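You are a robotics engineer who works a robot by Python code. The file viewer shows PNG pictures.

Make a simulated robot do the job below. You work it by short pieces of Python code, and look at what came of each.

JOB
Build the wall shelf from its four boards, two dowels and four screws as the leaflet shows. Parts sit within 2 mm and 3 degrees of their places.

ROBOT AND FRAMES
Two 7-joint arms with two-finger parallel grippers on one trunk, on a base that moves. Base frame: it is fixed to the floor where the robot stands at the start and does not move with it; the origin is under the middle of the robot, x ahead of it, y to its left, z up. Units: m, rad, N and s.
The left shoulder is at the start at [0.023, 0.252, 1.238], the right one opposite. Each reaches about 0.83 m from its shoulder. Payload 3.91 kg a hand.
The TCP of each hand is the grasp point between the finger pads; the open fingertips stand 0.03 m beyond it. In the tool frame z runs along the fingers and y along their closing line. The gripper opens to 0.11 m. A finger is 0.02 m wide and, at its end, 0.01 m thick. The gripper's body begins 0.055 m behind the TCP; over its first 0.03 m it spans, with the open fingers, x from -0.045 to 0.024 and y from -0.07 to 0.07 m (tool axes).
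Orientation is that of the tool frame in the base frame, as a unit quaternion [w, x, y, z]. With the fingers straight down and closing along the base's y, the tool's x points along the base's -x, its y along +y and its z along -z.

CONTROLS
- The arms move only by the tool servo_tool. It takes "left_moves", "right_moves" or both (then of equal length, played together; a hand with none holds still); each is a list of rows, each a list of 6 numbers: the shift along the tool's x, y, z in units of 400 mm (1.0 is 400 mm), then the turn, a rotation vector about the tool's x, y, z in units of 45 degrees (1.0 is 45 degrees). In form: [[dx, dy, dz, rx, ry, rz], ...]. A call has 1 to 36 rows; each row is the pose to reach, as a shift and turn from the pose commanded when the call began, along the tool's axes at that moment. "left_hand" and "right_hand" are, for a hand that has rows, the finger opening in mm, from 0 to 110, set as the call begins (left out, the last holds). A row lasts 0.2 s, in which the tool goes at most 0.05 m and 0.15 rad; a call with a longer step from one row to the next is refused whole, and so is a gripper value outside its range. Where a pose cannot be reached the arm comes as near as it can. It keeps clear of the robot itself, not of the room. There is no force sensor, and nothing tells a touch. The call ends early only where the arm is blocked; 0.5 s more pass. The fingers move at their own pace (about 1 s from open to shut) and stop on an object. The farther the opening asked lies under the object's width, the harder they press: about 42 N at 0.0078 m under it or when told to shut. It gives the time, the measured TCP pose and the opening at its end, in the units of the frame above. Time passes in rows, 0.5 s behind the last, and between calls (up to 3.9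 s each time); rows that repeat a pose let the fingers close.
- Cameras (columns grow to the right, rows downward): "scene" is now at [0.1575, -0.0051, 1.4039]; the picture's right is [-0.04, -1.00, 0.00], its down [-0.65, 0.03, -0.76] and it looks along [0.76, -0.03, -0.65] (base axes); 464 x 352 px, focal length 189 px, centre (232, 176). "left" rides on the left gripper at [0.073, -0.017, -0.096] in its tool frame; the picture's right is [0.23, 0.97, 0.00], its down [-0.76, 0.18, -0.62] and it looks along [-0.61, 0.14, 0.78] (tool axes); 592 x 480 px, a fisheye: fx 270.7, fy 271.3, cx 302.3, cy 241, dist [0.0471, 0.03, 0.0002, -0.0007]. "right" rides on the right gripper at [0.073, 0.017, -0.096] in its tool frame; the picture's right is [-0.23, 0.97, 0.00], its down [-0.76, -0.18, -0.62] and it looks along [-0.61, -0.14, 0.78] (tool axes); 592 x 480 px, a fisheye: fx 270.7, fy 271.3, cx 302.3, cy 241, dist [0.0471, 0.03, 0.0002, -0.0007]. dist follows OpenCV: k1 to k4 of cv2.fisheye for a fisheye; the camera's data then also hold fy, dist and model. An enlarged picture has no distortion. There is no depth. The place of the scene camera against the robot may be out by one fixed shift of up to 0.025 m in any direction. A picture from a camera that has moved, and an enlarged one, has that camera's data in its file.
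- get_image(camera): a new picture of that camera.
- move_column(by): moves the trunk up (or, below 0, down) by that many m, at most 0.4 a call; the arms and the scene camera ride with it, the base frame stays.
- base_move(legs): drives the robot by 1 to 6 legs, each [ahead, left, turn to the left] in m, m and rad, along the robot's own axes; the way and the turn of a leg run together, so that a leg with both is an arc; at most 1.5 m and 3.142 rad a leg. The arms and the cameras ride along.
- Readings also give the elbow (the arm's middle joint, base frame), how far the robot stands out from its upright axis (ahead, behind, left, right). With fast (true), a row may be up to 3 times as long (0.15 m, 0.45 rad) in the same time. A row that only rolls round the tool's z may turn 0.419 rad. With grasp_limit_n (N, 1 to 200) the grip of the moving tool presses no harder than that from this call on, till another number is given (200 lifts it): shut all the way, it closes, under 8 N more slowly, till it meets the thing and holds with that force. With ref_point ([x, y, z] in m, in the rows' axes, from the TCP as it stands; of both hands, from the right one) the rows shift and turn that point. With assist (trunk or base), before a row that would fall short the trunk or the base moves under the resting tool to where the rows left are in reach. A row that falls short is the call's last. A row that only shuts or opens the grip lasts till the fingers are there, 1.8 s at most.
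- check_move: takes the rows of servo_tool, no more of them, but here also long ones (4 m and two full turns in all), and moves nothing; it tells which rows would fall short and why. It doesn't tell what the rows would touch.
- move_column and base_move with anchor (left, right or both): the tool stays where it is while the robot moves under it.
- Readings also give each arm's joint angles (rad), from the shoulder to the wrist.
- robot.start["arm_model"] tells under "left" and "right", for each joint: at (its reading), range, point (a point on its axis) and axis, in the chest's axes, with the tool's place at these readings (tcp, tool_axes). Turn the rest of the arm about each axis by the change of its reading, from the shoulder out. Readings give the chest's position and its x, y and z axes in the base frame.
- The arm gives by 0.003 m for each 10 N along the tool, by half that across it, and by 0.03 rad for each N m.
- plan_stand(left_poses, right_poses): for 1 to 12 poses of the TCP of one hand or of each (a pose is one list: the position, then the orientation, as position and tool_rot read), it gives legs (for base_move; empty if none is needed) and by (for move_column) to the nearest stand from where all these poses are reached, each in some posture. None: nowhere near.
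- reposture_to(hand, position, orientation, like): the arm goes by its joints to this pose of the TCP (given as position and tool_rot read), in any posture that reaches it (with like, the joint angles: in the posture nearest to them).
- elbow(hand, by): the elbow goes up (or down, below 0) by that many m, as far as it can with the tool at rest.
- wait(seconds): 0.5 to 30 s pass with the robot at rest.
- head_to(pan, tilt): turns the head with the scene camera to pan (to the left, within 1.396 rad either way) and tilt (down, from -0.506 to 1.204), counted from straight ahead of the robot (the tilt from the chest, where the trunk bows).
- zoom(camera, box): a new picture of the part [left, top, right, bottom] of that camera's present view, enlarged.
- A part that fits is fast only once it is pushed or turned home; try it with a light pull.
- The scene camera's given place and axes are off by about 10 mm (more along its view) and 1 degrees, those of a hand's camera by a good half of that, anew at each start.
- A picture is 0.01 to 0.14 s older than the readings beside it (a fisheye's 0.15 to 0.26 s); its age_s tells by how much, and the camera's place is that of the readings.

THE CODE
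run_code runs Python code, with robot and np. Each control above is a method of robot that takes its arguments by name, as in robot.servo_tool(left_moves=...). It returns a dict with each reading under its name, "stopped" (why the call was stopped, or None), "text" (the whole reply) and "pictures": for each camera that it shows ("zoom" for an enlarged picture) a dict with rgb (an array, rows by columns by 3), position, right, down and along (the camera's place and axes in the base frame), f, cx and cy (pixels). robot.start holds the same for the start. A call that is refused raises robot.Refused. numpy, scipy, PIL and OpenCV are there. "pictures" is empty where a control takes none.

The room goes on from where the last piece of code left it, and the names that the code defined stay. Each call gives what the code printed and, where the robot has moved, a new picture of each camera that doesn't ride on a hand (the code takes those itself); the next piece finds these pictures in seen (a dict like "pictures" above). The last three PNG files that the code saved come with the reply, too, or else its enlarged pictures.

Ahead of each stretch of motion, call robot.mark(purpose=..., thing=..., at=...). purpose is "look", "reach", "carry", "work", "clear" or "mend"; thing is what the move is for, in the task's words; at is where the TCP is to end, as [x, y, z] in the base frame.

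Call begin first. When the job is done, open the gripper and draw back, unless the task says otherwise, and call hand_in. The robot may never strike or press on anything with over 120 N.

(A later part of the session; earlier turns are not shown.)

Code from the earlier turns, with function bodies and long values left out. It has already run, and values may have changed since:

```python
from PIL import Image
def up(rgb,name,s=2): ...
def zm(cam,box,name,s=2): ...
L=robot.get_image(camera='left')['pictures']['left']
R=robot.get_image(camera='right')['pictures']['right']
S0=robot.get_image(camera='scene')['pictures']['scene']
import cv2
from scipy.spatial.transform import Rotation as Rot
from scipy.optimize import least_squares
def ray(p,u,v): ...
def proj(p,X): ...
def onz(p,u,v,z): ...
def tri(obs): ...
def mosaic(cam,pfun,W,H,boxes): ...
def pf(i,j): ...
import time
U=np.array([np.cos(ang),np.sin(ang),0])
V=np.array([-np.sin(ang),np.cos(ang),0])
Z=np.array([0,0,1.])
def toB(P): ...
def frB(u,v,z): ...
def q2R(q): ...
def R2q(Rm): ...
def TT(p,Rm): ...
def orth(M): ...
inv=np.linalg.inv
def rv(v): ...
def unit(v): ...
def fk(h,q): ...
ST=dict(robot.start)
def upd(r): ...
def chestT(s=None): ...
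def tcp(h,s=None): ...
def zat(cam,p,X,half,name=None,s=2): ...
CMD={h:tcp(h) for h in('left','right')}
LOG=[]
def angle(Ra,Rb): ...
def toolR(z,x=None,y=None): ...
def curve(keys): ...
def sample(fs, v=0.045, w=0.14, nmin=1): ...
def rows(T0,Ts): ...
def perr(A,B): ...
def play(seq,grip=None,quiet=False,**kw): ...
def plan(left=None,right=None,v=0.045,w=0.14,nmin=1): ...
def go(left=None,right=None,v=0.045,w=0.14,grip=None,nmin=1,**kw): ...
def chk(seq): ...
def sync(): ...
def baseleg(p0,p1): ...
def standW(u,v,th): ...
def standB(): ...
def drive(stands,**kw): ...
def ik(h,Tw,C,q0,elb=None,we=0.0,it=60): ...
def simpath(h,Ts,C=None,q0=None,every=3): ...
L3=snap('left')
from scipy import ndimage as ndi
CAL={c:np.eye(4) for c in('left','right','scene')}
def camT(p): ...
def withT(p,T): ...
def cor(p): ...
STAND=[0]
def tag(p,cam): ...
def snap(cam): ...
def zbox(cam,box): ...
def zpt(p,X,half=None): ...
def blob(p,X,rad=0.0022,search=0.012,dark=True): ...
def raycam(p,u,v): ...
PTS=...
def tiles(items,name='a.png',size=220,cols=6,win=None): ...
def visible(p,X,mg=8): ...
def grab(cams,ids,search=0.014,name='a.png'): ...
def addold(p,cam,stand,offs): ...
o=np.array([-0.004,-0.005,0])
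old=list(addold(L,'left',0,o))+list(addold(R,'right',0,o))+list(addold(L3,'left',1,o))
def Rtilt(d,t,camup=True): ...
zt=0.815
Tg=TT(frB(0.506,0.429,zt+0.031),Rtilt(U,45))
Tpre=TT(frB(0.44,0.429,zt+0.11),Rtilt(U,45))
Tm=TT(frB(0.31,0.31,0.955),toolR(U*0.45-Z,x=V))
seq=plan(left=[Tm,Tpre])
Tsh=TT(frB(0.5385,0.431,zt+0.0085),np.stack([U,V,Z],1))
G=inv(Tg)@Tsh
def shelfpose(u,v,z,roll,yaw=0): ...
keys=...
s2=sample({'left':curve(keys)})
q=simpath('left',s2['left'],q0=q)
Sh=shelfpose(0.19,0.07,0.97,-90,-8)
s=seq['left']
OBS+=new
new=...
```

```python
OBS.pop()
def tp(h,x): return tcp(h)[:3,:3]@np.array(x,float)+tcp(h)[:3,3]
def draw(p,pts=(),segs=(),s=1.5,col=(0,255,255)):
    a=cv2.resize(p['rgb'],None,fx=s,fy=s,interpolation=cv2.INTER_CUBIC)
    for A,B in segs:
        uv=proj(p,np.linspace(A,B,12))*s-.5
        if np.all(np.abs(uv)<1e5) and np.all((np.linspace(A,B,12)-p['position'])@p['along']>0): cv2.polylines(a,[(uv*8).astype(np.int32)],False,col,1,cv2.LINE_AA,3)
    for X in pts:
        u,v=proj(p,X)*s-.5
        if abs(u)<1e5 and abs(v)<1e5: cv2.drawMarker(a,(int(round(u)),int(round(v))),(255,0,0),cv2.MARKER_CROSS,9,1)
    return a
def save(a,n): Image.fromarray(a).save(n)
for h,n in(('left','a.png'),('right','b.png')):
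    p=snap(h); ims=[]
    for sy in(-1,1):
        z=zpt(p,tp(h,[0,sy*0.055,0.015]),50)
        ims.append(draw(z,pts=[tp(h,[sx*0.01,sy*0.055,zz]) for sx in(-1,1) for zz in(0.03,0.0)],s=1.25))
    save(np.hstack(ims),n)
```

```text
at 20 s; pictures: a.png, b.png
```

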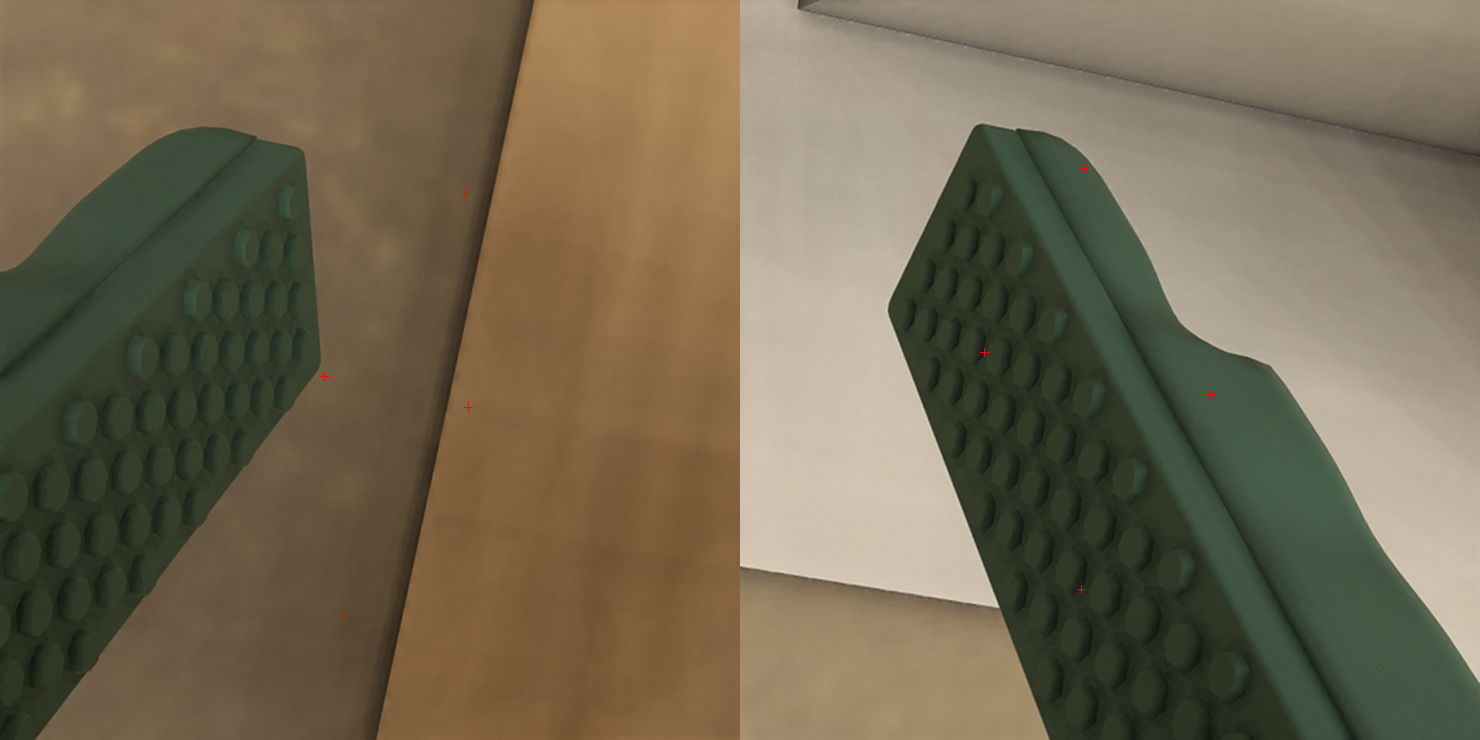

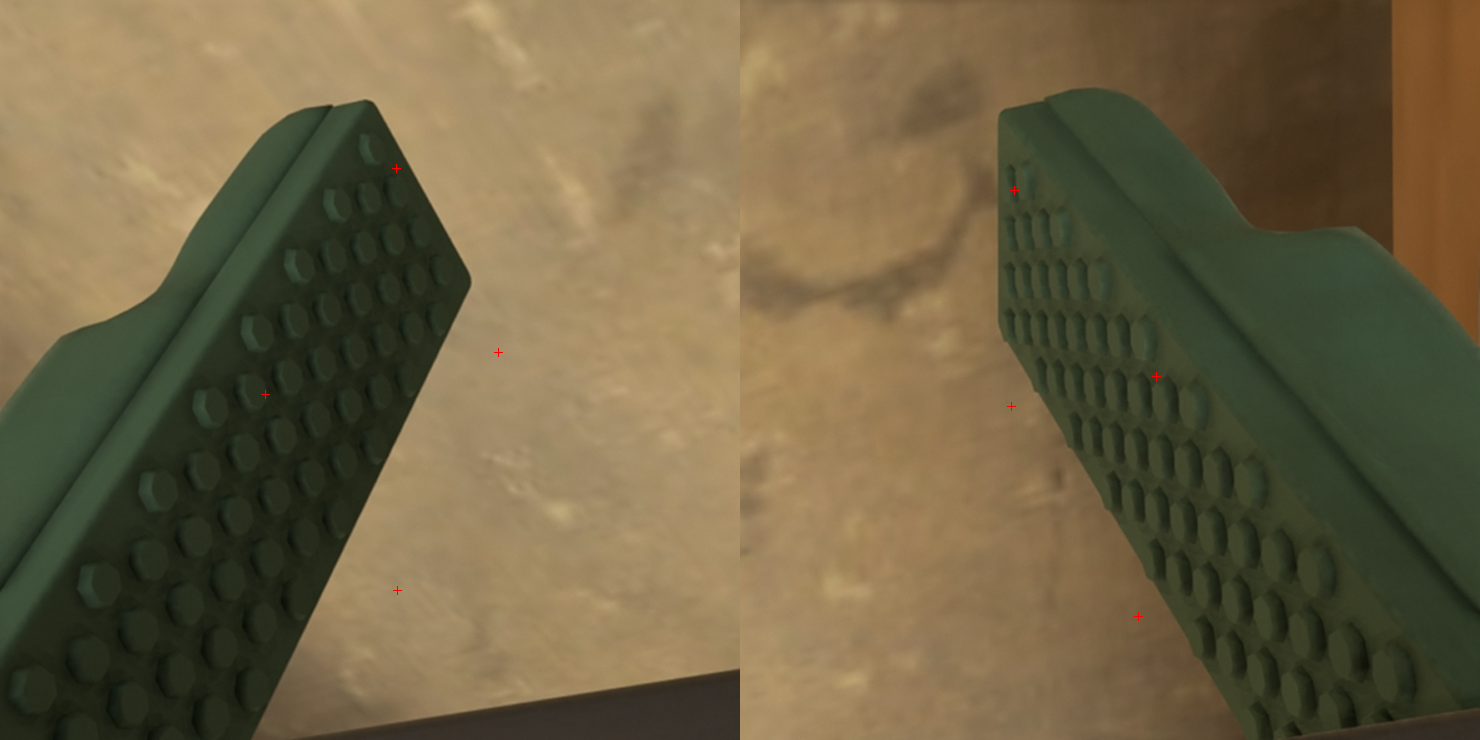

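```python
for i in range(2):
  for h in('left','right'):
    r=robot.get_image(camera=h); print(r.keys() if i==0 and h=='left' else '', r['text'][:200])
    p=r['pictures'][h]; D=inv(tcp(h))@camT(p); print(D[:3,3],D[:3,:3].T.ravel()); 
    D=inv(chestT()@fk(h,ST[h+'_joint angles'])[0])@camT(p); print('fk',D[:3,3],D[:3,:3].T.ravel())
    D=inv(CMD[h])@camT(p); print('cmd',D[:3,3],D[:3,:3].T.ravel())
for o in OBS:
    if 'st' in o and o['cam']!='scene':
        h=o['cam']; print(h,o['key'],(inv(tcp(h,o['st']))@o['T0'])[:3,3],(inv(chestT(o['st'])@fk(h,o['st'][h+'_joint angles'])[0])@o['T0'])[:3,3],(inv(o['cmd'][h])@o['T0'])[:3,3])
print(ST['chest position'],ST['robot x, y, heading'],ST['right_position'],[ (l[0]['chest position'],l[0]['right_position'],l[0]['right_joint angles']) for l in LOG])
```

```text
dict_keys(['stopped', 'text', 'taken', 'pictures']) taken
[ 0.0727 -0.0166 -0.0952] [ 0.2279  0.9737 -0.0006 -0.7598  0.1775 -0.6254 -0.6088  0.143   0.7803]
fk [ 0.074  -0.0166 -0.0966] [ 0.2258  0.9742 -0.0006 -0.7615  0.1761 -0.6237 -0.6075  0.1413  0.7816]
cmd [ 0.0725 -0.0157 -0.0947] [ 0.2247  0.9744  0.002  -0.7603  0.1766 -0.6251 -0.6095  0.1389  0.7805]
 taken
[ 0.072   0.0173 -0.0941] [-0.2249  0.9744  0.0006 -0.7613 -0.1754 -0.6242 -0.6081 -0.1408  0.7813]
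fk [ 0.0722  0.018  -0.0952] [-0.2272  0.9738 -0.0002 -0.7617 -0.1778 -0.623  -0.6067 -0.1414  0.7822]
cmd [ 0.0714  0.0173 -0.0923] [-0.2268  0.9739  0.0016 -0.7622 -0.1765 -0.6228 -0.6063 -0.1425  0.7824]
 taken
[ 0.0727 -0.0166 -0.0952] [ 0.2279  0.9737 -0.0006 -0.7598  0.1775 -0.6254 -0.6088  0.143   0.7803]
fk [ 0.074  -0.0166 -0.0966] [ 0.2258  0.9742 -0.0006 -0.7615  0.1761 -0.6237 -0.6075  0.1413  0.7816]
cmd [ 0.0725 -0.0157 -0.0947] [ 0.2247  0.9744  0.002  -0.7603  0.1766 -0.6251 -0.6095  0.1389  0.7805]
 taken
[ 0.072   0.0173 -0.0941] [-0.2249  0.9744  0.0006 -0.7613 -0.1754 -0.6242 -0.6081 -0.1408  0.7813]
fk [ 0.0722  0.018  -0.0952] [-0.2272  0.9738 -0.0002 -0.7617 -0.1778 -0.623  -0.6067 -0.1414  0.7822]
cmd [ 0.0714  0.0173 -0.0923] [-0.2268  0.9739  0.0016 -0.7622 -0.1765 -0.6228 -0.6063 -0.1425  0.7824]
left ('left', 14.6) [ 0.0724 -0.018  -0.0971] [ 0.0713 -0.0189 -0.0966] [ 0.0724 -0.018  -0.0971]
left ('left', 14.6) [ 0.0724 -0.018  -0.0971] [ 0.0713 -0.0189 -0.0966] [ 0.0724 -0.018  -0.0971]
left ('left', 14.6) [ 0.0724 -0.018  -0.0971] [ 0.0713 -0.0189 -0.0966] [ 0.0724 -0.018  -0.0971]
left ('left', 14.6) [ 0.0724 -0.018  -0.0971] [ 0.0713 -0.0189 -0.0966] [ 0.0724 -0.018  -0.0971]
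right ('right', 14.6) [ 0.073   0.0166 -0.0943] [ 0.0718  0.0157 -0.0957] [ 0.073   0.0166 -0.0943]
left ('left', 17.0) [ 0.0725 -0.0188 -0.0953] [ 0.0733 -0.0179 -0.0968] [ 0.0722 -0.0176 -0.0959]
left ('left', 17.0) [ 0.0725 -0.0188 -0.0953] [ 0.0733 -0.0179 -0.0968] [ 0.0722 -0.0176 -0.0959]
[0.0849, -0.0356, 1.1563] [0.0478, -0.0135, -0.571] [0.2248, -0.332, 0.9423] [([0.0848, -0.0355, 1.1568], [0.2248, -0.332, 0.9424], [1.459, 0.757, -1.047, 2.459, -1.745, 1.95, -1.578]), ([0.0849, -0.0356, 1.1563], [0.2248, -0.332, 0.9423], [1.461, 0.757, -1.047, 2.461, -1.744, 1.95, -1.578])]
at 20 s; pictures: none, as the robot has not moved
```

```python
NOM={}
for h,sg in(('left',-1),('right',1)):
    al=unit([-0.607,-sg*0.1414,0.782]); ri=unit([-sg*0.2268,0.974,0]); ri=unit(ri-al*(ri@al))
    NOM[h]=TT([0.073,sg*0.017,-0.096],np.stack([ri,np.cross(al,ri),al],1))
def avgT(Ts,wp,wr):
    return TT(np.average([T[:3,3] for T in Ts],0,wp),Rot.from_matrix([T[:3,:3] for T in Ts]).mean(wr).as_matrix())
def toolest(h,Tc=None,s=None):
    s=s or ST
    if Tc is None: Tc=camT(robot.get_image(camera=h)['pictures'][h])
    return avgT([tcp(h,s),Tc@inv(NOM[h]),chestT(s)@fk(h,s[h+'_joint angles'])[0]],[1,1,0.5],[0.6,1,0.4])
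SH=[np.zeros(3)]
def cor(p):
    T=p['T0']@CAL[p['cam']]
    if p['cam']=='scene': T=T.copy(); T[:3,3]+=rv(Z*p['st']['robot x, y, heading'][2])@SH[0]
    return withT(p,T)
def tag(p,cam):
    p['cam']=cam; p['Traw']=camT(p); p['stand']=STAND[0]; p['st']={k:v for k,v in ST.items() if k not in('text','pictures','arm_model')}; p['cmd']={h:CMD[h].copy() for h in CMD}; p['key']=(cam,ST['clock'])
    p['T0']=p['Traw'] if cam=='scene' else toolest(cam,p['Traw'])@NOM[cam]
    return p
def mkobs(p,obj,feat,rays,sig=0.0004):
    return dict(cam=p['cam'],key=p['key'],T0=p['T0'],stand=p['stand'],hd=p['st']['robot x, y, heading'][2],obj=obj,feat=feat,d=np.atleast_2d(rays),sig=sig,w=p['st'].get(p['cam']+'_width'))
DIM=dict(zt=0.815,Lb=0.31,Wb=0.14,Tb=0.014,ha=0.115,hb=0.041,hc=0.053,hd=-0.0155,Ls=0.31,Ws=0.096,Ts=0.017,Dk=0.086,Hk=0.077,Tk=0.017,fx=0.010,fy=0.0,fz=0.03)
DPR={k:(v,0.01) for k,v in DIM.items()}; DPR.update(fx=(0.01,0.0004),fy=(0,0.0005),fz=(0.03,0.0004))
BOX=dict(back=('Lb','Wb','Tb'),shelf=('Ls','Ws','Ts'),brk=('Dk','Hk','Tk'))
OBJ={}
def addobj(name,kind,T,flat=False,hand=None): OBJ[name]=dict(kind=kind,T=T.copy(),flat=flat,hand=hand)
def fpt(kind,f,D,w=None):
    if f[0]=='c': return np.array([f[i+1]*D[BOX[kind][i]]/2 for i in range(3)])
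    if f[0]=='f': return np.array([f[1]*D['fx'],f[2]*(w/2+D['fy']),D['fz']-f[3]])
    if f[0]=='h':
        i=f[1]; return np.array([[-D['ha'],-D['hc'],D['hc'],D['ha']][i],[D['hb'],D['hd'],D['hd'],D['hb']][i],f[2]*D['Tb']/2])
    if f[0]=='o': return np.zeros(3)
    if f[0]=='x': return np.array([(f[1+i][0]*D[f[1+i][1]] if isinstance(f[1+i],tuple) else f[1+i]) for i in range(3)],float)
def X6(x): return TT(x[:3],rv(x[3:6]))
def solve(obs,free_obj=None,cal=True,dims=True,pose_noise=True,verbose=True,sp=0.0005,sr=0.001):
    objs=[o for o in (free_obj if free_obj is not None else OBJ) if any(b['obj']==o for b in obs)]
    keys=sorted({b['key'] for b in obs if b['obj']!='finger'},key=str) if pose_noise else []
    stands=sorted({b['stand'] for b in obs if b['obj']!='finger'}); dn=(list(DIM) if dims is True else list(dims or []))
    idx={};n=0
    def al(k,m):
        nonlocal n; idx[k]=np.arange(n,n+m); n+=m
    cams=(['left','right','scene'] if cal is True else list(cal or []))
    for c in cams: al(('cal',c),6)
    if 'scene' in cams: al('sh',3)
    for d in dn: al(('d',d),1)
    for o in objs: al(('o',o),6)
    for k in keys: al(('k',k),6)
    for s in stands[:-1]: al(('s',s),3)
    x0=np.zeros(n)
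    for c in cams: x0[idx['cal',c]]=np.r_[CAL[c][:3,3],Rot.from_matrix(CAL[c][:3,:3]).as_rotvec()]
    if 'scene' in cams: x0[idx['sh']]=SH[0]
    for d in dn: x0[idx['d',d]]=DIM[d]
    def unpack(x):
        C={c:(X6(x[idx['cal',c]]) if c in cams else CAL[c]) for c in CAL}; sh=x[idx['sh']] if 'sh' in idx else SH[0]
        D=dict(DIM); D.update({d:x[idx['d',d]][0] for d in dn})
        Ob={o:(OBJ[o]['T']@X6(x[idx['o',o]]) if o in objs else OBJ[o]['T']) for o in OBJ}
        return C,sh,D,Ob
    def res(x,split=False):
        C,sh,D,Ob=unpack(x); out=[]; cache={}
        for b in obs:
            c=b['cam']; inhand=b['obj']=='finger' or OBJ[b['obj']]['hand']==c
            if inhand: Tc=NOM[c]@C[c]
            else:
                if b['key'] not in cache:
                    Tc=b['T0']
                    if ('k',b['key']) in idx: Tc=Tc@X6(x[idx['k',b['key']]])
                    Tc=Tc@C[c]
                    if c=='scene': Tc[:3,3]+=rv(Z*b['hd'])@sh
                    if ('s',b['stand']) in idx: e=x[idx['s',b['stand']]]; Tc=TT(Tc[:3,3]+[e[0],e[1],0],rv(Z*e[2])@Tc[:3,:3])
                    cache[b['key']]=Tc
                Tc=cache[b['key']]
            if b['obj']=='finger': To=np.eye(4); kind=None
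            else:
                To=Ob[b['obj']]; kind=OBJ[b['obj']]['kind']
                if OBJ[b['obj']]['hand'] and not inhand: To=b['Th']@To
            P=[Tc[:3,:3].T@(To[:3,:3]@fpt(kind,f,D,b['w'])+To[:3,3]-Tc[:3,3]) for f in b['feat']]
            if len(P)==1: e=(P[0]/np.linalg.norm(P[0])-b['d'][0])
            else: nn=np.cross(P[0],P[1]); e=b['d']@nn/np.linalg.norm(nn)
            out.append(e/b['sig'])
        if split: return out
        e=np.concatenate(out); pr=[np.sign(e)*np.sqrt(2*4*(np.sqrt(1+e*e/4)-1))]
        for c in cams: pr.append(x[idx['cal',c]]/np.array([.006]*3+[.012]*3 if c!='scene' else [.01]*3+[.017]*3))
        if 'sh' in idx: pr.append(sh/0.012)
        for d in dn: pr.append([(D[d]-DPR[d][0])/DPR[d][1]])
        for k in keys: pr.append(x[idx['k',k]]/np.array([sp]*3+[sr]*3)/(1.4 if k[0]=='scene' else 1))
        for s in stands[:-1]: pr.append(x[idx['s',s]]/0.002)
        for o in objs:
            pr.append(x[idx['o',o]]/np.array([.03]*3+[.3]*3))
            if OBJ[o]['flat']:
                T=Ob[o]; pr.append([T[0,2]/0.0005,T[1,2]/0.0005,(T[2,3]-D['zt']-D[BOX[OBJ[o]['kind']][2]]/2)/0.0002])
        return np.concatenate(pr)
    s=least_squares(res,x0,x_scale=0.001,method='lm',diff_step=None,max_nfev=12*(n+1),xtol=1e-7,ftol=1e-6)
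    C,sh,D,Ob=unpack(s.x); rs=res(s.x,True); sd=np.sqrt(np.diag(np.linalg.pinv(s.jac.T@s.jac)))
    for b,e in zip(obs,rs): b['res']=float(np.abs(e).max())
    CAL.update(C); SH[0]=np.array(sh); DIM.update(D)
    for o in objs: OBJ[o]['T']=Ob[o]
    KN.clear(); KN.update({k:s.x[idx['k',k]] for k in keys})
    if verbose:
        print('cost %.1f n %d obs %d'%(2*s.cost,n,len(obs)))
        for c in cams: print(c,(s.x[idx['cal',c]]*1000).round(1),(sd[idx['cal',c]]*1000).round(1))
        if 'sh' in idx: print('sh',(sh*1000).round(1))
        if dn: print({d:'%.1f+-%.1f'%(DIM[d]*1000,sd[idx['d',d]][0]*1000) for d in dn if sd[idx['d',d]][0]<0.009})
        for o in objs: print(o,toB(Ob[o][:3,3]) if not OBJ[o]['hand'] else Ob[o][:3,3],'sd',(sd[idx['o',o]]*1000).round(1))
        print('bad',[(b['key'],b['obj'],b['feat'],round(b['res'],1)) for b in obs if b['res']>4][:12])
    return s
KN={}
def objT(o,p=None):
    h=OBJ[o]['hand']
    if not h: return OBJ[o]['T']
    if p is not None and p['cam']==h: return p['T0']@inv(NOM[h])@OBJ[o]['T']
    return toolest(h)@OBJ[o]['T']
def boxedges(o,p,T=None):
    T=objT(o,p) if T is None else T; kind=OBJ[o]['kind']; hd=np.array([DIM[k]/2 for k in BOX[kind]]); c=(inv(T)@np.r_[p['position'],1])[:3]; out=[]
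    for a in range(3):
        i,j=[k for k in range(3) if k!=a]
        for si in(-1,1):
            for sj in(-1,1):
                vi,vj=si*c[i]>hd[i],sj*c[j]>hd[j]
                if vi or vj:
                    A=[0,0,0];A[i]=si;A[j]=sj;B=list(A);A[a]=-1;B[a]=1
                    out.append(((('c',*A),('c',*B)),T[:3,:3]@(A*hd)+T[:3,3],T[:3,:3]@(B*hd)+T[:3,3]))
    return out
def edgefind(p,A,B,search,n=40,thr=5,trim=0.06,minlen=25):
    X=A+np.linspace(trim,1-trim,400)[:,None]*(B-A); X=X[(X-p['position'])@p['along']>0.01]
    if len(X)<5: return None
    uv=proj(p,X); H,W=p['rgb'].shape[:2]; m=(uv[:,0]>3)&(uv[:,0]<W-3)&(uv[:,1]>3)&(uv[:,1]<H-3); uv=uv[m]
    if len(uv)<5 or np.linalg.norm(uv[0]-uv[-1])<minlen: return None
    a,b=uv[0],uv[-1]; Ln=np.linalg.norm(b-a); t=(b-a)/Ln; nn=np.array([-t[1],t[0]]); n=int(np.clip(Ln/5,8,n))
    if 'g' not in p: p['g']=[ndi.gaussian_filter(p['rgb'][...,k].astype(np.float32),0.7) for k in range(3)]
    ss=np.arange(-search,search+.01,0.25); cand=[]
    for i,l in enumerate(np.linspace(0,Ln,n)):
        P=a+l*t+ss[:,None,None]*nn+np.array([-2,-1,0,1,2])[None,:,None]*t
        pr=np.stack([ndi.map_coordinates(g,[P[...,1]-.5,P[...,0]-.5],order=1,mode='nearest').mean(1) for g in p['g']],1)
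        gr=np.linalg.norm(ndi.gaussian_filter1d(pr,2,axis=0,order=1),axis=1)*4
        for k in range(2,len(ss)-2):
            if gr[k]>thr and gr[k]>=gr[k-1] and gr[k]>gr[k+1]:
                cand.append((i,l,ss[k]+0.125*(gr[k-1]-gr[k+1])/(gr[k-1]-2*gr[k]+gr[k+1]),gr[k]))
    if len(cand)<5: return None
    c=np.array(cand); best=None; rs=np.random.RandomState(0)
    for _ in range(150):
        i,j=rs.randint(len(c),size=2)
        if abs(c[i,1]-c[j,1])<Ln*0.15: continue
        sl=(c[j,2]-c[i,2])/(c[j,1]-c[i,1]); e=c[:,2]-c[i,2]-sl*(c[:,1]-c[i,1]); m=np.abs(e)<0.6
        if abs(sl)>0.12: continue
        sc=np.sqrt(np.minimum(c[m,3],40)).sum()*np.exp(-0.5*(np.mean(c[m,2])/search)**2*2)
        if best is None or sc>best[0]: best=(sc,m)
    if best is None or best[1].sum()<max(6,0.3*n): return None
    m=best[1]; k=np.polyfit(c[m,1],c[m,2],1); l0,l1=np.percentile(c[m,1],[8,92])
    return [a+l*t+np.polyval(k,l)*nn for l in(l0,l1)]
def measure(p,o,search,only=None,skip=(),**kw):
    out=[]; segs=[]
    for f,A,B in boxedges(o,p):
        if only and not only(f): continue
        d=np.linalg.norm((A+B)/2-p['position']); e=edgefind(p,A,B,max(2.5,search*p['f']/d),**kw)
        if e is None: continue
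        b=mkobs(p,o,f,[raycam(p,*x) for x in e],sig=max(0.0002,0.35/p['f'])); b['uv']=e; b['pic']=id(p)
        if OBJ[o]['hand'] and OBJ[o]['hand']!=p['cam']: b['Th']=toolest(OBJ[o]['hand'])
        out.append(b)
    return out
def show(p,objs,obs=(),s=1.5,pts=()):
    p=cor(p); a=draw(p,pts=pts,segs=[(A,B) for o in objs for f,A,B in boxedges(o,p)],s=s)
    for i,b in enumerate(obs):
        if b.get('pic')==id(p['rgb']) or True:
            if 'uv' in b:
                for x in b['uv']: cv2.circle(a,tuple(int(v) for v in np.round(np.array(x)*s-.5)),3,(255,0,255),1)
    return a
def zobj(p,X,mg=12):
    uv=proj(p,np.array(X)); H,W=p['rgb'].shape[:2]; lo=np.clip(uv.min(0)-mg,0,[W,H]); hi=np.clip(uv.max(0)+mg,0,[W,H]); return zbox(p['cam'],[*lo,*hi])
def corners(o,p=None):
    T=objT(o,p); hd=np.array([DIM[k]/2 for k in BOX[OBJ[o]['kind']]]); return np.array([T[:3,:3]@(hd*[a,b,c])+T[:3,3] for a in(-1,1) for b in(-1,1) for c in(-1,1)])
# old hole observations -> new form
addobj('back0','back',TT(frB(0.188,0.25,0.822),rv(Z*np.radians(1.2))@np.stack([-V,U,Z],1)),flat=True)
addobj('shelf0','shelf',Tsh,flat=True)
addobj('br1','brk',TT(frB(0.232,0.54,0.823),rv(Z*np.radians(-2))@np.stack([V,-U,Z],1)),flat=True)
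OB=[]
for o in OBS:
    T0=o['T0'] if o['cam']=='scene' or 'st' not in o else toolest(o['cam'],o['T0'],o['st'])@NOM[o['cam']]
    OB.append(dict(cam=o['cam'],key=o['key'],T0=T0,stand=o['stand'],hd=-0.571,obj='back0',feat=(('h',int(o['id'][1]),1),),d=o['d'][None],sig=0.0004 if 'st' in o else 0.002,w=None))
FP={'left':[[(304,147),(321,366),(0,425),(36,740)],[(980,120),(886,308),(1320,740),(1050,740)]],'right':[[(371,96),(473,282),(0,655),(251,740)],[(998,110),(999,332),(1480,672),(1255,740)]]}
for h in FP:
    r=robot.get_image(camera=h)['pictures'][h]
    for k,sy in enumerate((-1,1)):
        z=zpt(dict(r,cam=h),tp(h,[0,sy*0.055,0.015]),50); px=[((u-740*k)/1.25,v/1.25) for u,v in FP[h][k]]
        for j,sx in enumerate((1,-1)):
            OB.append(mkobs(z,'finger',(('f',sx,sy,0),),raycam(z,*px[j]),0.0015))
            OB.append(mkobs(z,'finger',(('f',sx,sy,0),('f',sx,sy,0.04)),raycam(z,*px[2+j]),0.004))
t=time.time(); s=solve(OB); print(time.time()-t)
```

```text
cost 83.6 n 92 obs 33
left [ 8.9  5.8  8.8 20.9 10.4 10.9] [0.3 0.5 1.1 2.9 1.9 1.6]
right [  5.3   6.6   6.4  10.  -18.9  -5.9] [0.5 0.6 1.1 3.7 3.2 1.6]
scene [ 0.   0.3 -2.6 -2.7 -3.5 -5. ] [ 7.9  8.1  7.8 11.2  7.7  4.2]
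sh [-3.  -1.2  2. ]
{'zt': '806.0+-7.0', 'Tb': '4.2+-7.1', 'ha': '120.1+-0.5', 'hb': '42.9+-6.9', 'hc': '55.5+-0.2', 'hd': '-16.4+-6.9', 'fx': '9.6+-0.1', 'fy': '-1.0+-0.4', 'fz': '30.0+-0.4'}
back0 [0.1969 0.2589 0.8081] sd [0.5 6.9 3.6 0.5 0.5 2.2]
bad []
1.1555306911468506
at 20 s; pictures: 081_zoom.png, 083_zoom.png, 084_zoom.png
```

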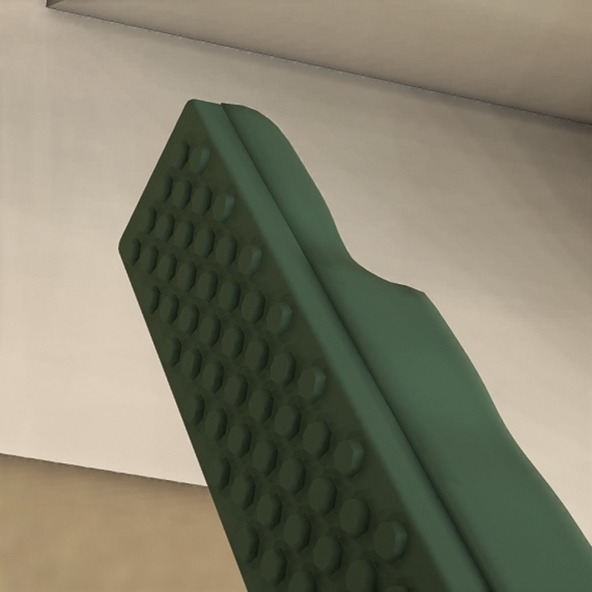

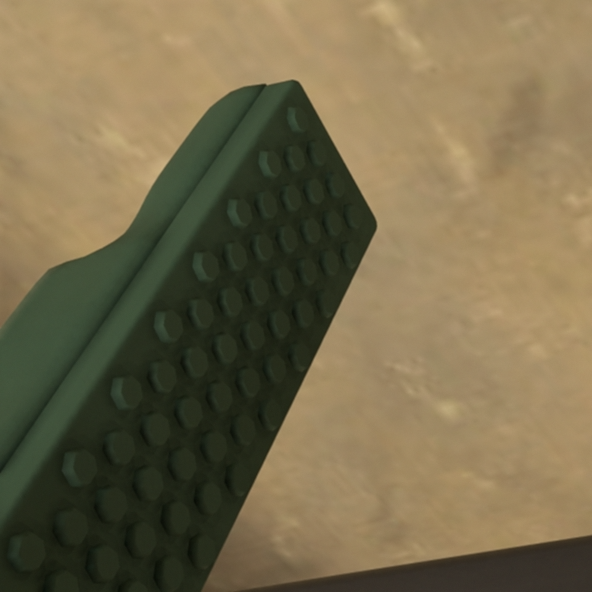

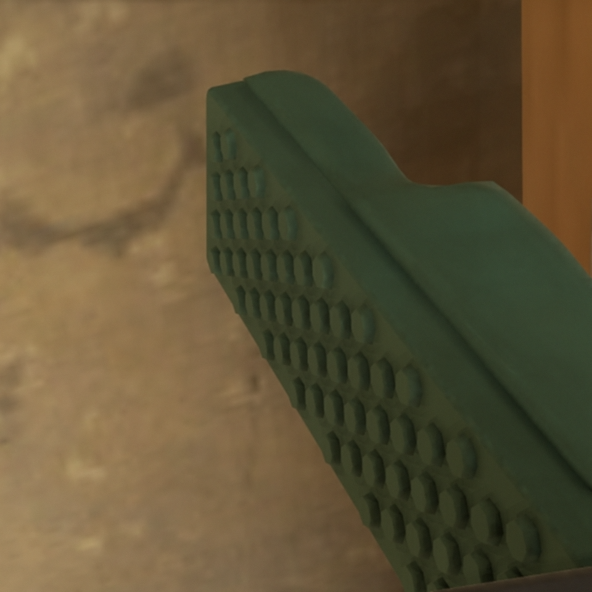

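```python
DIM.update(zt=0.796,Lb=0.32,Wb=0.146,Tb=0.014,Ls=0.32,Ws=0.1,Ts=0.018,Dk=0.09,Hk=0.08,Tk=0.018)
for k in('zt','Lb','Wb','Tb','Ls','Ws','Ts','Dk','Hk','Tk','ha','hb','hc','hd'): DPR[k]=(DIM[k],0.005)
OBJ['back0']['T'][2,3]=0.803
S0c=cor(dict(S0,cam='scene',T0=camT(S0),st=robot.start))
def rescale(X,z):
    c=S0c['position']; X=np.array(X); uv=proj(S0,X); return onz(S0c,*uv,z)
OBJ['shelf0']['T'][:3,3]=rescale(frB(0.5385,0.431,0.83),0.814)-Z*0.009
OBJ['br1']['T'][:3,3]=rescale(frB(0.232,0.54,0.83),0.814)-Z*0.009
S=snap('scene'); Lp=snap('left')
z1=zobj(S,corners('back0')); z2=zobj(S,corners('br1')); z3=zobj(S,corners('shelf0'))
z4=zobj(Lp,corners('shelf0')[[1,3,5,7]],0)
save(np.vstack([np.hstack([show(z1,['back0']),show(z2,['br1'])]),np.hstack([show(z3,['shelf0']),show(z3,[])])]),'a.png'); save(show(z4,['shelf0']),'b.png')
```

```text
at 20 s; pictures: a.png, b.png
```

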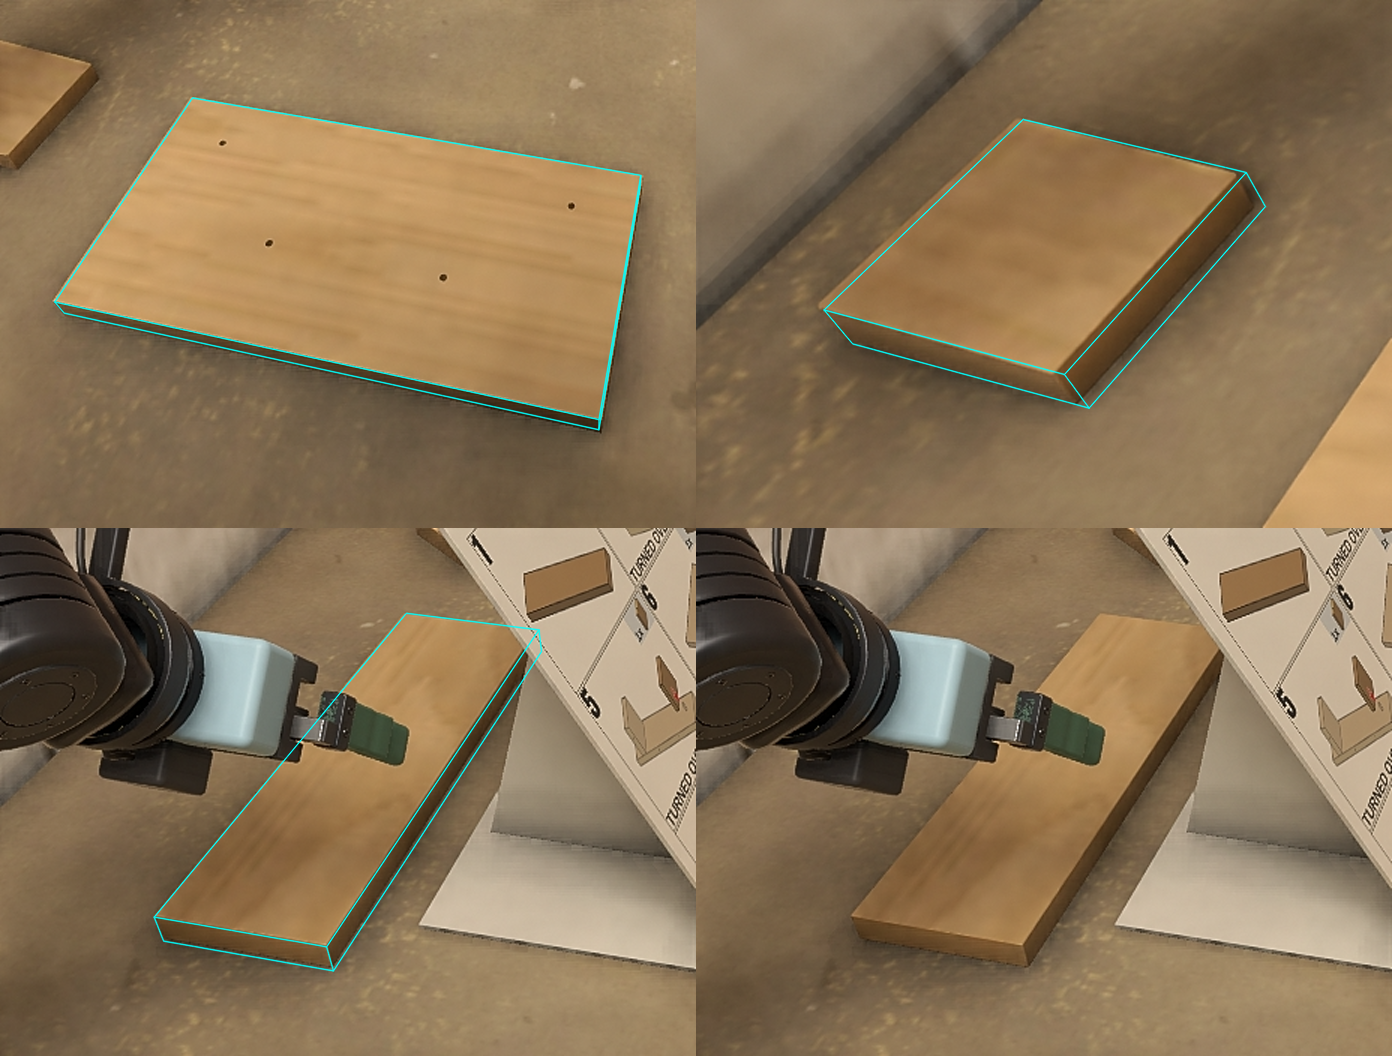

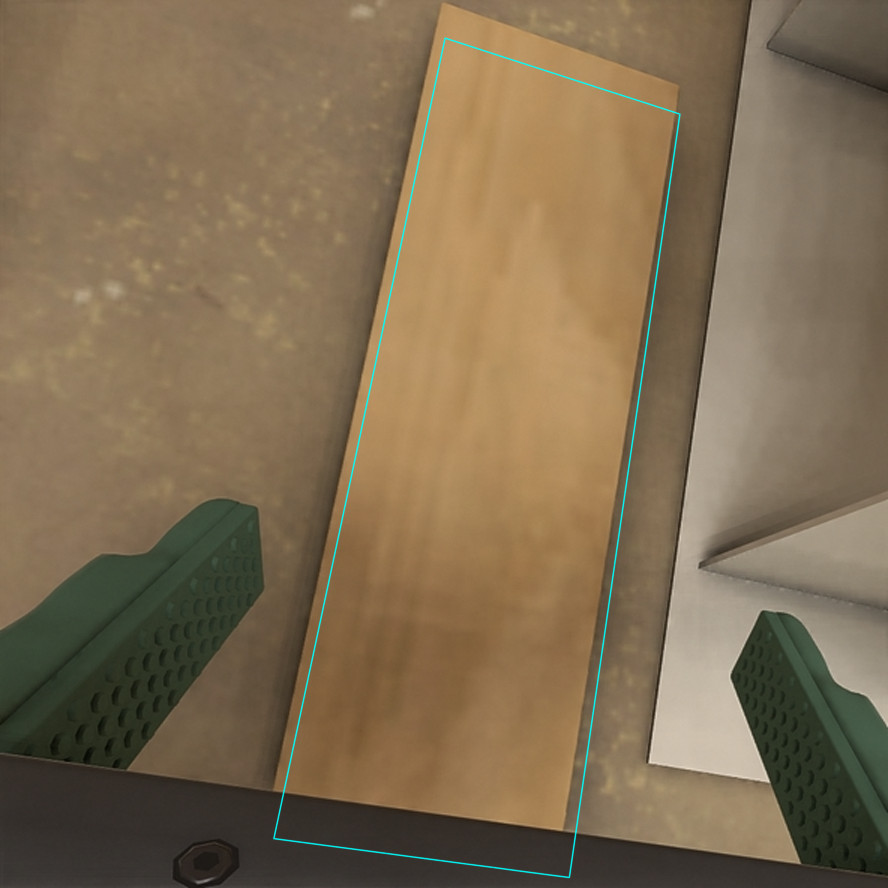

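```python
OBJ['shelf0']['T'][:3,3]+=0.008*U+0.004*V
def refit(pairs,search,base=None,**kw):
    new=[]; per=[]
    for p,o in pairs:
        m=measure(cor(p),o,search); per.append(m); new+=m
    solve((OB if base is None else base)+new,**kw); return new,per
pairs=[(z1,'back0'),(z2,'br1'),(z3,'shelf0'),(z4,'shelf0')]
new,per=refit(pairs,0.008)
new,per=refit(pairs,0.002)
save(np.vstack([np.hstack([show(z1,['back0'],per[0]),show(z2,['br1'],per[1])]),np.hstack([show(z3,['shelf0'],per[2]),show(z3,[])])]),'a.png'); save(show(z4,['shelf0'],per[3]),'b.png')
```

```text
cost 341.9 n 116 obs 55
left [ 9.3  4.3  9.5 10.4  7.1 11.6] [0.3 0.5 1.1 2.4 1.7 1.5]
right [  4.7   5.9   7.    5.4 -15.3  -4.4] [0.5 0.6 1.1 3.6 3.  1.6]
scene [-2.9  0.8 -2.8  1.5  9.  -6.6] [7.7 7.7 7.7 2.4 3.4 2.6]
sh [-5.1  2.5  1.7]
{'zt': '797.0+-1.3', 'Lb': '320.3+-1.2', 'Wb': '146.5+-0.7', 'Tb': '14.7+-0.9', 'ha': '119.5+-0.4', 'hb': '42.8+-1.1', 'hc': '55.1+-0.2', 'hd': '-16.4+-1.1', 'Ls': '325.9+-1.5', 'Ws': '103.1+-0.5', 'Ts': '7.7+-0.9', 'Dk': '89.3+-0.6', 'Hk': '79.5+-0.3', 'Tk': '16.7+-0.3', 'fx': '9.5+-0.1', 'fy': '-1.3+-0.4', 'fz': '29.9+-0.4'}
back0 [0.1981 0.2586 0.8043] sd [0.4 1.1 1.2 0.5 0.5 1.8]
shelf0 [0.5686 0.4447 0.801 ] sd [1.1 0.6 1.3 0.5 0.5 2. ]
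br1 [0.2393 0.5519 0.8054] sd [1.2 1.  1.3 0.5 0.5 3.1]
bad [(('scene', 20.3), 'shelf0', (('c', -1, -1, -1), ('c', 1, -1, -1)), 11.0), (('scene', 20.3), 'shelf0', (('c', -1, -1, 1), ('c', 1, -1, 1)), 6.8), (('scene', 20.3), 'shelf0', (('c', -1, -1, -1), ('c', -1, 1, -1)), 13.9)]
cost 129.7 n 116 obs 53
left [ 9.3  4.8  9.2 13.3  7.6 12.5] [0.3 0.5 1.1 2.4 1.7 1.5]
right [  5.2   6.2   6.8   7.3 -18.8  -5. ] [0.5 0.6 1.1 3.6 3.1 1.6]
scene [-0.5 -0.7 -2.2 -3.7  1.9 -2.7] [7.7 7.7 7.7 2.4 3.2 2.5]
sh [-2.3 -0.3  3.3]
{'zt': '793.0+-1.6', 'Lb': '323.2+-1.3', 'Wb': '146.8+-0.7', 'Tb': '17.5+-1.1', 'ha': '120.1+-0.4', 'hb': '39.3+-1.2', 'hc': '55.5+-0.2', 'hd': '-20.1+-1.1', 'Ls': '324.4+-1.4', 'Ws': '102.1+-0.4', 'Ts': '14.3+-1.5', 'Dk': '91.2+-0.6', 'Hk': '80.6+-0.4', 'Tk': '16.9+-0.3', 'fx': '9.5+-0.1', 'fy': '-1.2+-0.4', 'fz': '29.8+-0.4'}
back0 [0.2017 0.2588 0.8018] sd [0.4 1.1 1.3 0.5 0.5 1.8]
shelf0 [0.568  0.4446 0.8001] sd [1.1 0.6 1.3 0.5 0.5 2. ]
br1 [0.2448 0.5582 0.8015] sd [1.7 1.1 1.6 0.5 0.5 3.1]
bad []
at 20 s; pictures: a.png, b.png
```

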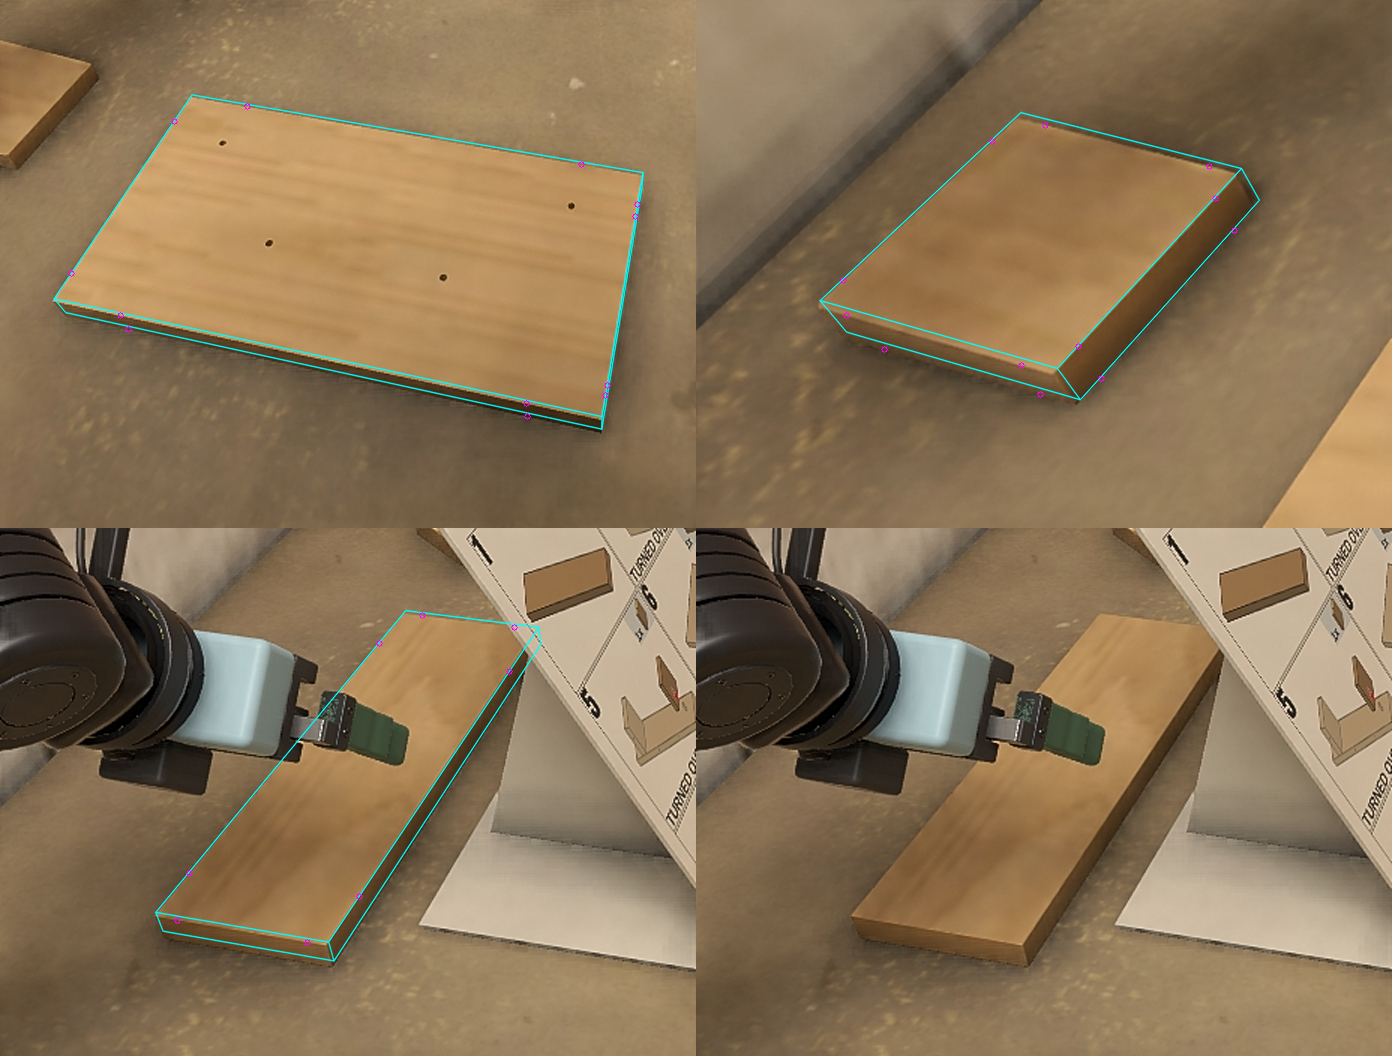

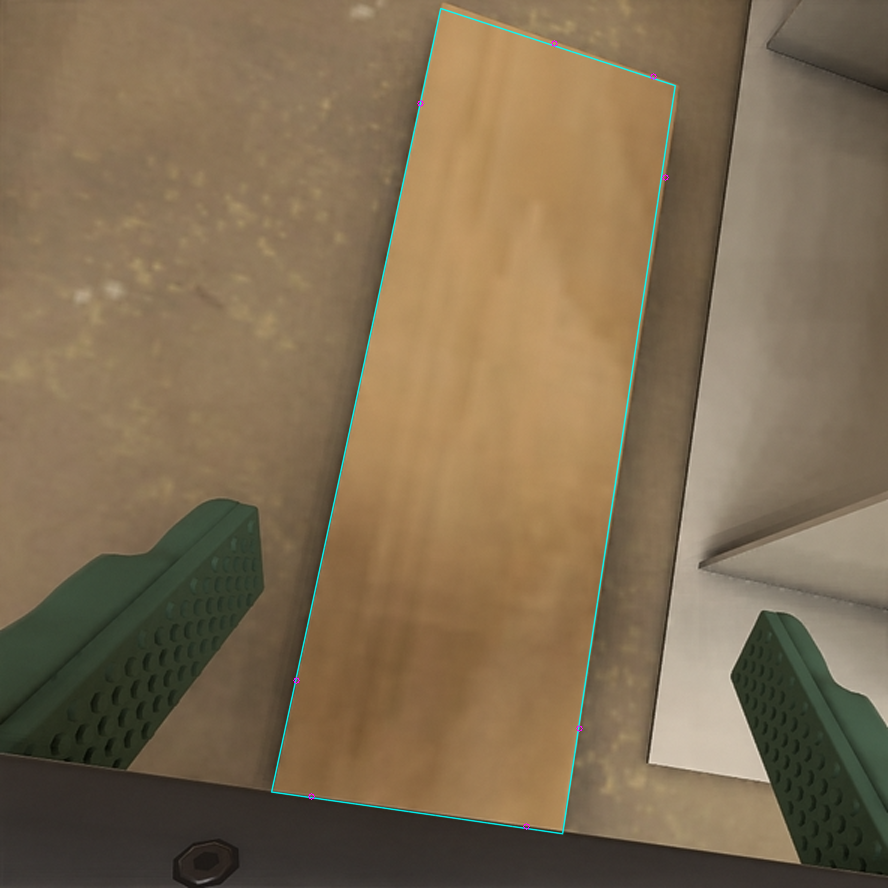

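```python
def T0k(p): return p['T0']@X6(KN[p['key']]) if p['key'] in KN else p['T0']
def cor(p):
    T=T0k(p)@CAL[p['cam']]
    if p['cam']=='scene': T=T.copy(); T[:3,3]+=rv(Z*p['st']['robot x, y, heading'][2])@SH[0]
    return withT(p,T)
def objT(o,p=None):
    h=OBJ[o]['hand']
    if not h: return OBJ[o]['T']
    if p is not None and p['cam']==h: return T0k(p)@inv(NOM[h])@OBJ[o]['T']
    return toolest(h)@OBJ[o]['T']
def edgefind(p,A,B,search,n=40,thr=3.5,trim=0.06,minlen=25):
    X=A+np.linspace(trim,1-trim,400)[:,None]*(B-A); X=X[(X-p['position'])@p['along']>0.01]
    if len(X)<5: return None
    uv=proj(p,X); H,W=p['rgb'].shape[:2]; m=(uv[:,0]>3)&(uv[:,0]<W-3)&(uv[:,1]>3)&(uv[:,1]<H-3); uv=uv[m]
    if len(uv)<5 or np.linalg.norm(uv[0]-uv[-1])<minlen: return None
    a,b=uv[0],uv[-1]; Ln=np.linalg.norm(b-a); t=(b-a)/Ln; nn=np.array([-t[1],t[0]]); n=int(np.clip(Ln/5,8,n))
    G=[ndi.gaussian_filter(p['rgb'][...,k].astype(np.float32),0.6) for k in range(3)]
    ss=np.arange(-search-4,search+4.01,0.25); cand=[]
    for i,l in enumerate(np.linspace(0,Ln,n)):
        P=a+l*t+ss[:,None,None]*nn+np.array([-2,-1,0,1,2])[None,:,None]*t
        pr=np.stack([ndi.map_coordinates(g,[P[...,1]-.5,P[...,0]-.5],order=1,mode='nearest').mean(1) for g in G],1)
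        gr=np.linalg.norm(ndi.gaussian_filter1d(pr,2,axis=0,order=1),axis=1)*4
        for k in range(14,len(ss)-14):
            if gr[k]>thr and gr[k]>=gr[k-1] and gr[k]>gr[k+1]:
                sides=pr[[k-13,k+13]]
                if np.any((sides[:,1]>sides[:,0]-1)|((sides.max(1)<110)&(sides[:,0]-sides[:,2]<0.22*sides[:,0]))): continue
                cand.append((i,l,ss[k]+0.125*(gr[k-1]-gr[k+1])/(gr[k-1]-2*gr[k]+gr[k+1]),gr[k]))
    if len(cand)<5: return None
    c=np.array(cand); best=None; rs=np.random.RandomState(0)
    for _ in range(200):
        i,j=rs.randint(len(c),size=2)
        if abs(c[i,1]-c[j,1])<Ln*0.15: continue
        sl=(c[j,2]-c[i,2])/(c[j,1]-c[i,1]); e=c[:,2]-c[i,2]-sl*(c[:,1]-c[i,1]); m=np.abs(e)<0.6
        if abs(sl)>0.12: continue
        sc=(np.minimum(c[m,3],30)**0.4).sum()*np.exp(-1.5*(np.mean(c[m,2])/search)**2)
        if best is None or sc>best[0]: best=(sc,m)
    if best is None or best[1].sum()<max(6,0.25*n): return None
    m=best[1]; k=np.polyfit(c[m,1],c[m,2],1); l0,l1=np.percentile(c[m,1],[8,92])
    return [a+l*t+np.polyval(k,l)*nn for l in(l0,l1)]
OBJ['shelf0']['T']=OBJ['shelf0']['T']@TT([0,0,-0.001],np.eye(3)); DIM['Ts']=0.0175; DIM['Ls']=0.322
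new,per=refit(pairs,0.004)
new,per=refit(pairs,0.0015)
save(np.vstack([np.hstack([show(z1,['back0'],per[0]),show(z2,['br1'],per[1])]),np.hstack([show(z3,['shelf0'],per[2]),show(z3,[])])]),'a.png'); save(show(z4,['shelf0'],per[3]),'b.png')
print({k:(v*1000).round(1) for k,v in KN.items()})
```

```text
cost 140.9 n 116 obs 55
left [ 9.2  4.8  8.9 12.9  8.4 12.2] [0.3 0.4 1.1 2.4 1.7 1.5]
right [  5.4   6.2   6.6   7.1 -19.6  -5.1] [0.5 0.6 1.1 3.6 2.9 1.6]
scene [-0.3 -1.  -2.3 -4.2  1.4 -2.7] [7.7 7.7 7.7 2.3 3.2 2.5]
sh [-2.2 -0.5  3.9]
{'zt': '792.3+-1.3', 'Lb': '323.9+-1.2', 'Wb': '147.0+-0.7', 'Tb': '18.1+-0.8', 'ha': '120.2+-0.4', 'hb': '38.8+-1.1', 'hc': '55.5+-0.2', 'hd': '-20.7+-1.0', 'Ls': '323.9+-1.4', 'Ws': '101.8+-0.4', 'Ts': '16.1+-0.4', 'Dk': '91.5+-0.5', 'Hk': '80.9+-0.3', 'Tk': '17.0+-0.3', 'fx': '9.5+-0.1', 'fy': '-1.1+-0.4', 'fz': '29.8+-0.4'}
back0 [0.2023 0.2589 0.8014] sd [0.4 1.  1.2 0.5 0.5 1.8]
shelf0 [0.5677 0.4444 0.8003] sd [1.1 0.6 1.2 0.5 0.5 2. ]
br1 [0.2457 0.5596 0.8008] sd [1.  0.9 1.3 0.5 0.5 3. ]
bad []
cost 140.7 n 116 obs 55
left [ 9.2  4.8  8.9 12.9  8.4 12.2] [0.3 0.4 1.1 2.4 1.7 1.5]
right [  5.4   6.2   6.5   7.1 -19.6  -5.1] [0.5 0.6 1.1 3.6 2.9 1.6]
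scene [-0.4 -1.1 -2.3 -4.3  1.5 -2.8] [7.7 7.7 7.7 2.3 3.2 2.5]
sh [-2.3 -0.5  4. ]
{'zt': '792.3+-1.3', 'Lb': '324.0+-1.2', 'Wb': '147.0+-0.7', 'Tb': '18.1+-0.8', 'ha': '120.2+-0.4', 'hb': '38.8+-1.1', 'hc': '55.5+-0.2', 'hd': '-20.7+-1.0', 'Ls': '323.9+-1.4', 'Ws': '101.7+-0.4', 'Ts': '16.2+-0.4', 'Dk': '91.5+-0.5', 'Hk': '80.9+-0.3', 'Tk': '17.0+-0.3', 'fx': '9.5+-0.1', 'fy': '-1.1+-0.4', 'fz': '29.8+-0.4'}
back0 [0.2023 0.2589 0.8014] sd [0.4 1.  1.2 0.5 0.5 1.8]
shelf0 [0.5677 0.4444 0.8003] sd [1.1 0.6 1.2 0.5 0.5 2. ]
br1 [0.2457 0.5597 0.8008] sd [1.  0.9 1.3 0.5 0.5 3.1]
bad [(('left', 20.3), 'shelf0', (('c', -1, -1, 1), ('c', 1, -1, 1)), 4.0)]
{('left', 's0'): array([ 0.2, -0.1,  0.2,  0. ,  0.5,  0.2]), ('left', 's1'): array([ 0. ,  0.2, -0. , -0.3, -0. ,  0.2]), ('left', 14.6): array([ 0.7, -0.4,  0.7,  0.4, -1.1,  2.4]), ('left', 17.0): array([ 0.3,  1.4, -0.3, -0.2,  1.4, -2. ]), ('left', 20.3): array([-0.2,  0.4,  0.1, -0.7, -0.1, -0.8]), ('right', 's0'): array([-0.1,  0.1, -0. , -0.1, -0.2,  0.1]), ('right', 14.6): array([-0.2, -0.1,  0.2,  0.1, -0.5, -0.1]), ('scene', 14.6): array([-0.4,  0.8, -0.1, -1.7, -0.8, -0.3]), ('scene', 20.3): array([ 0.4, -0.8,  0.1,  1.7,  0.8,  0.3])}
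at 20 s; pictures: a.png, b.png
```

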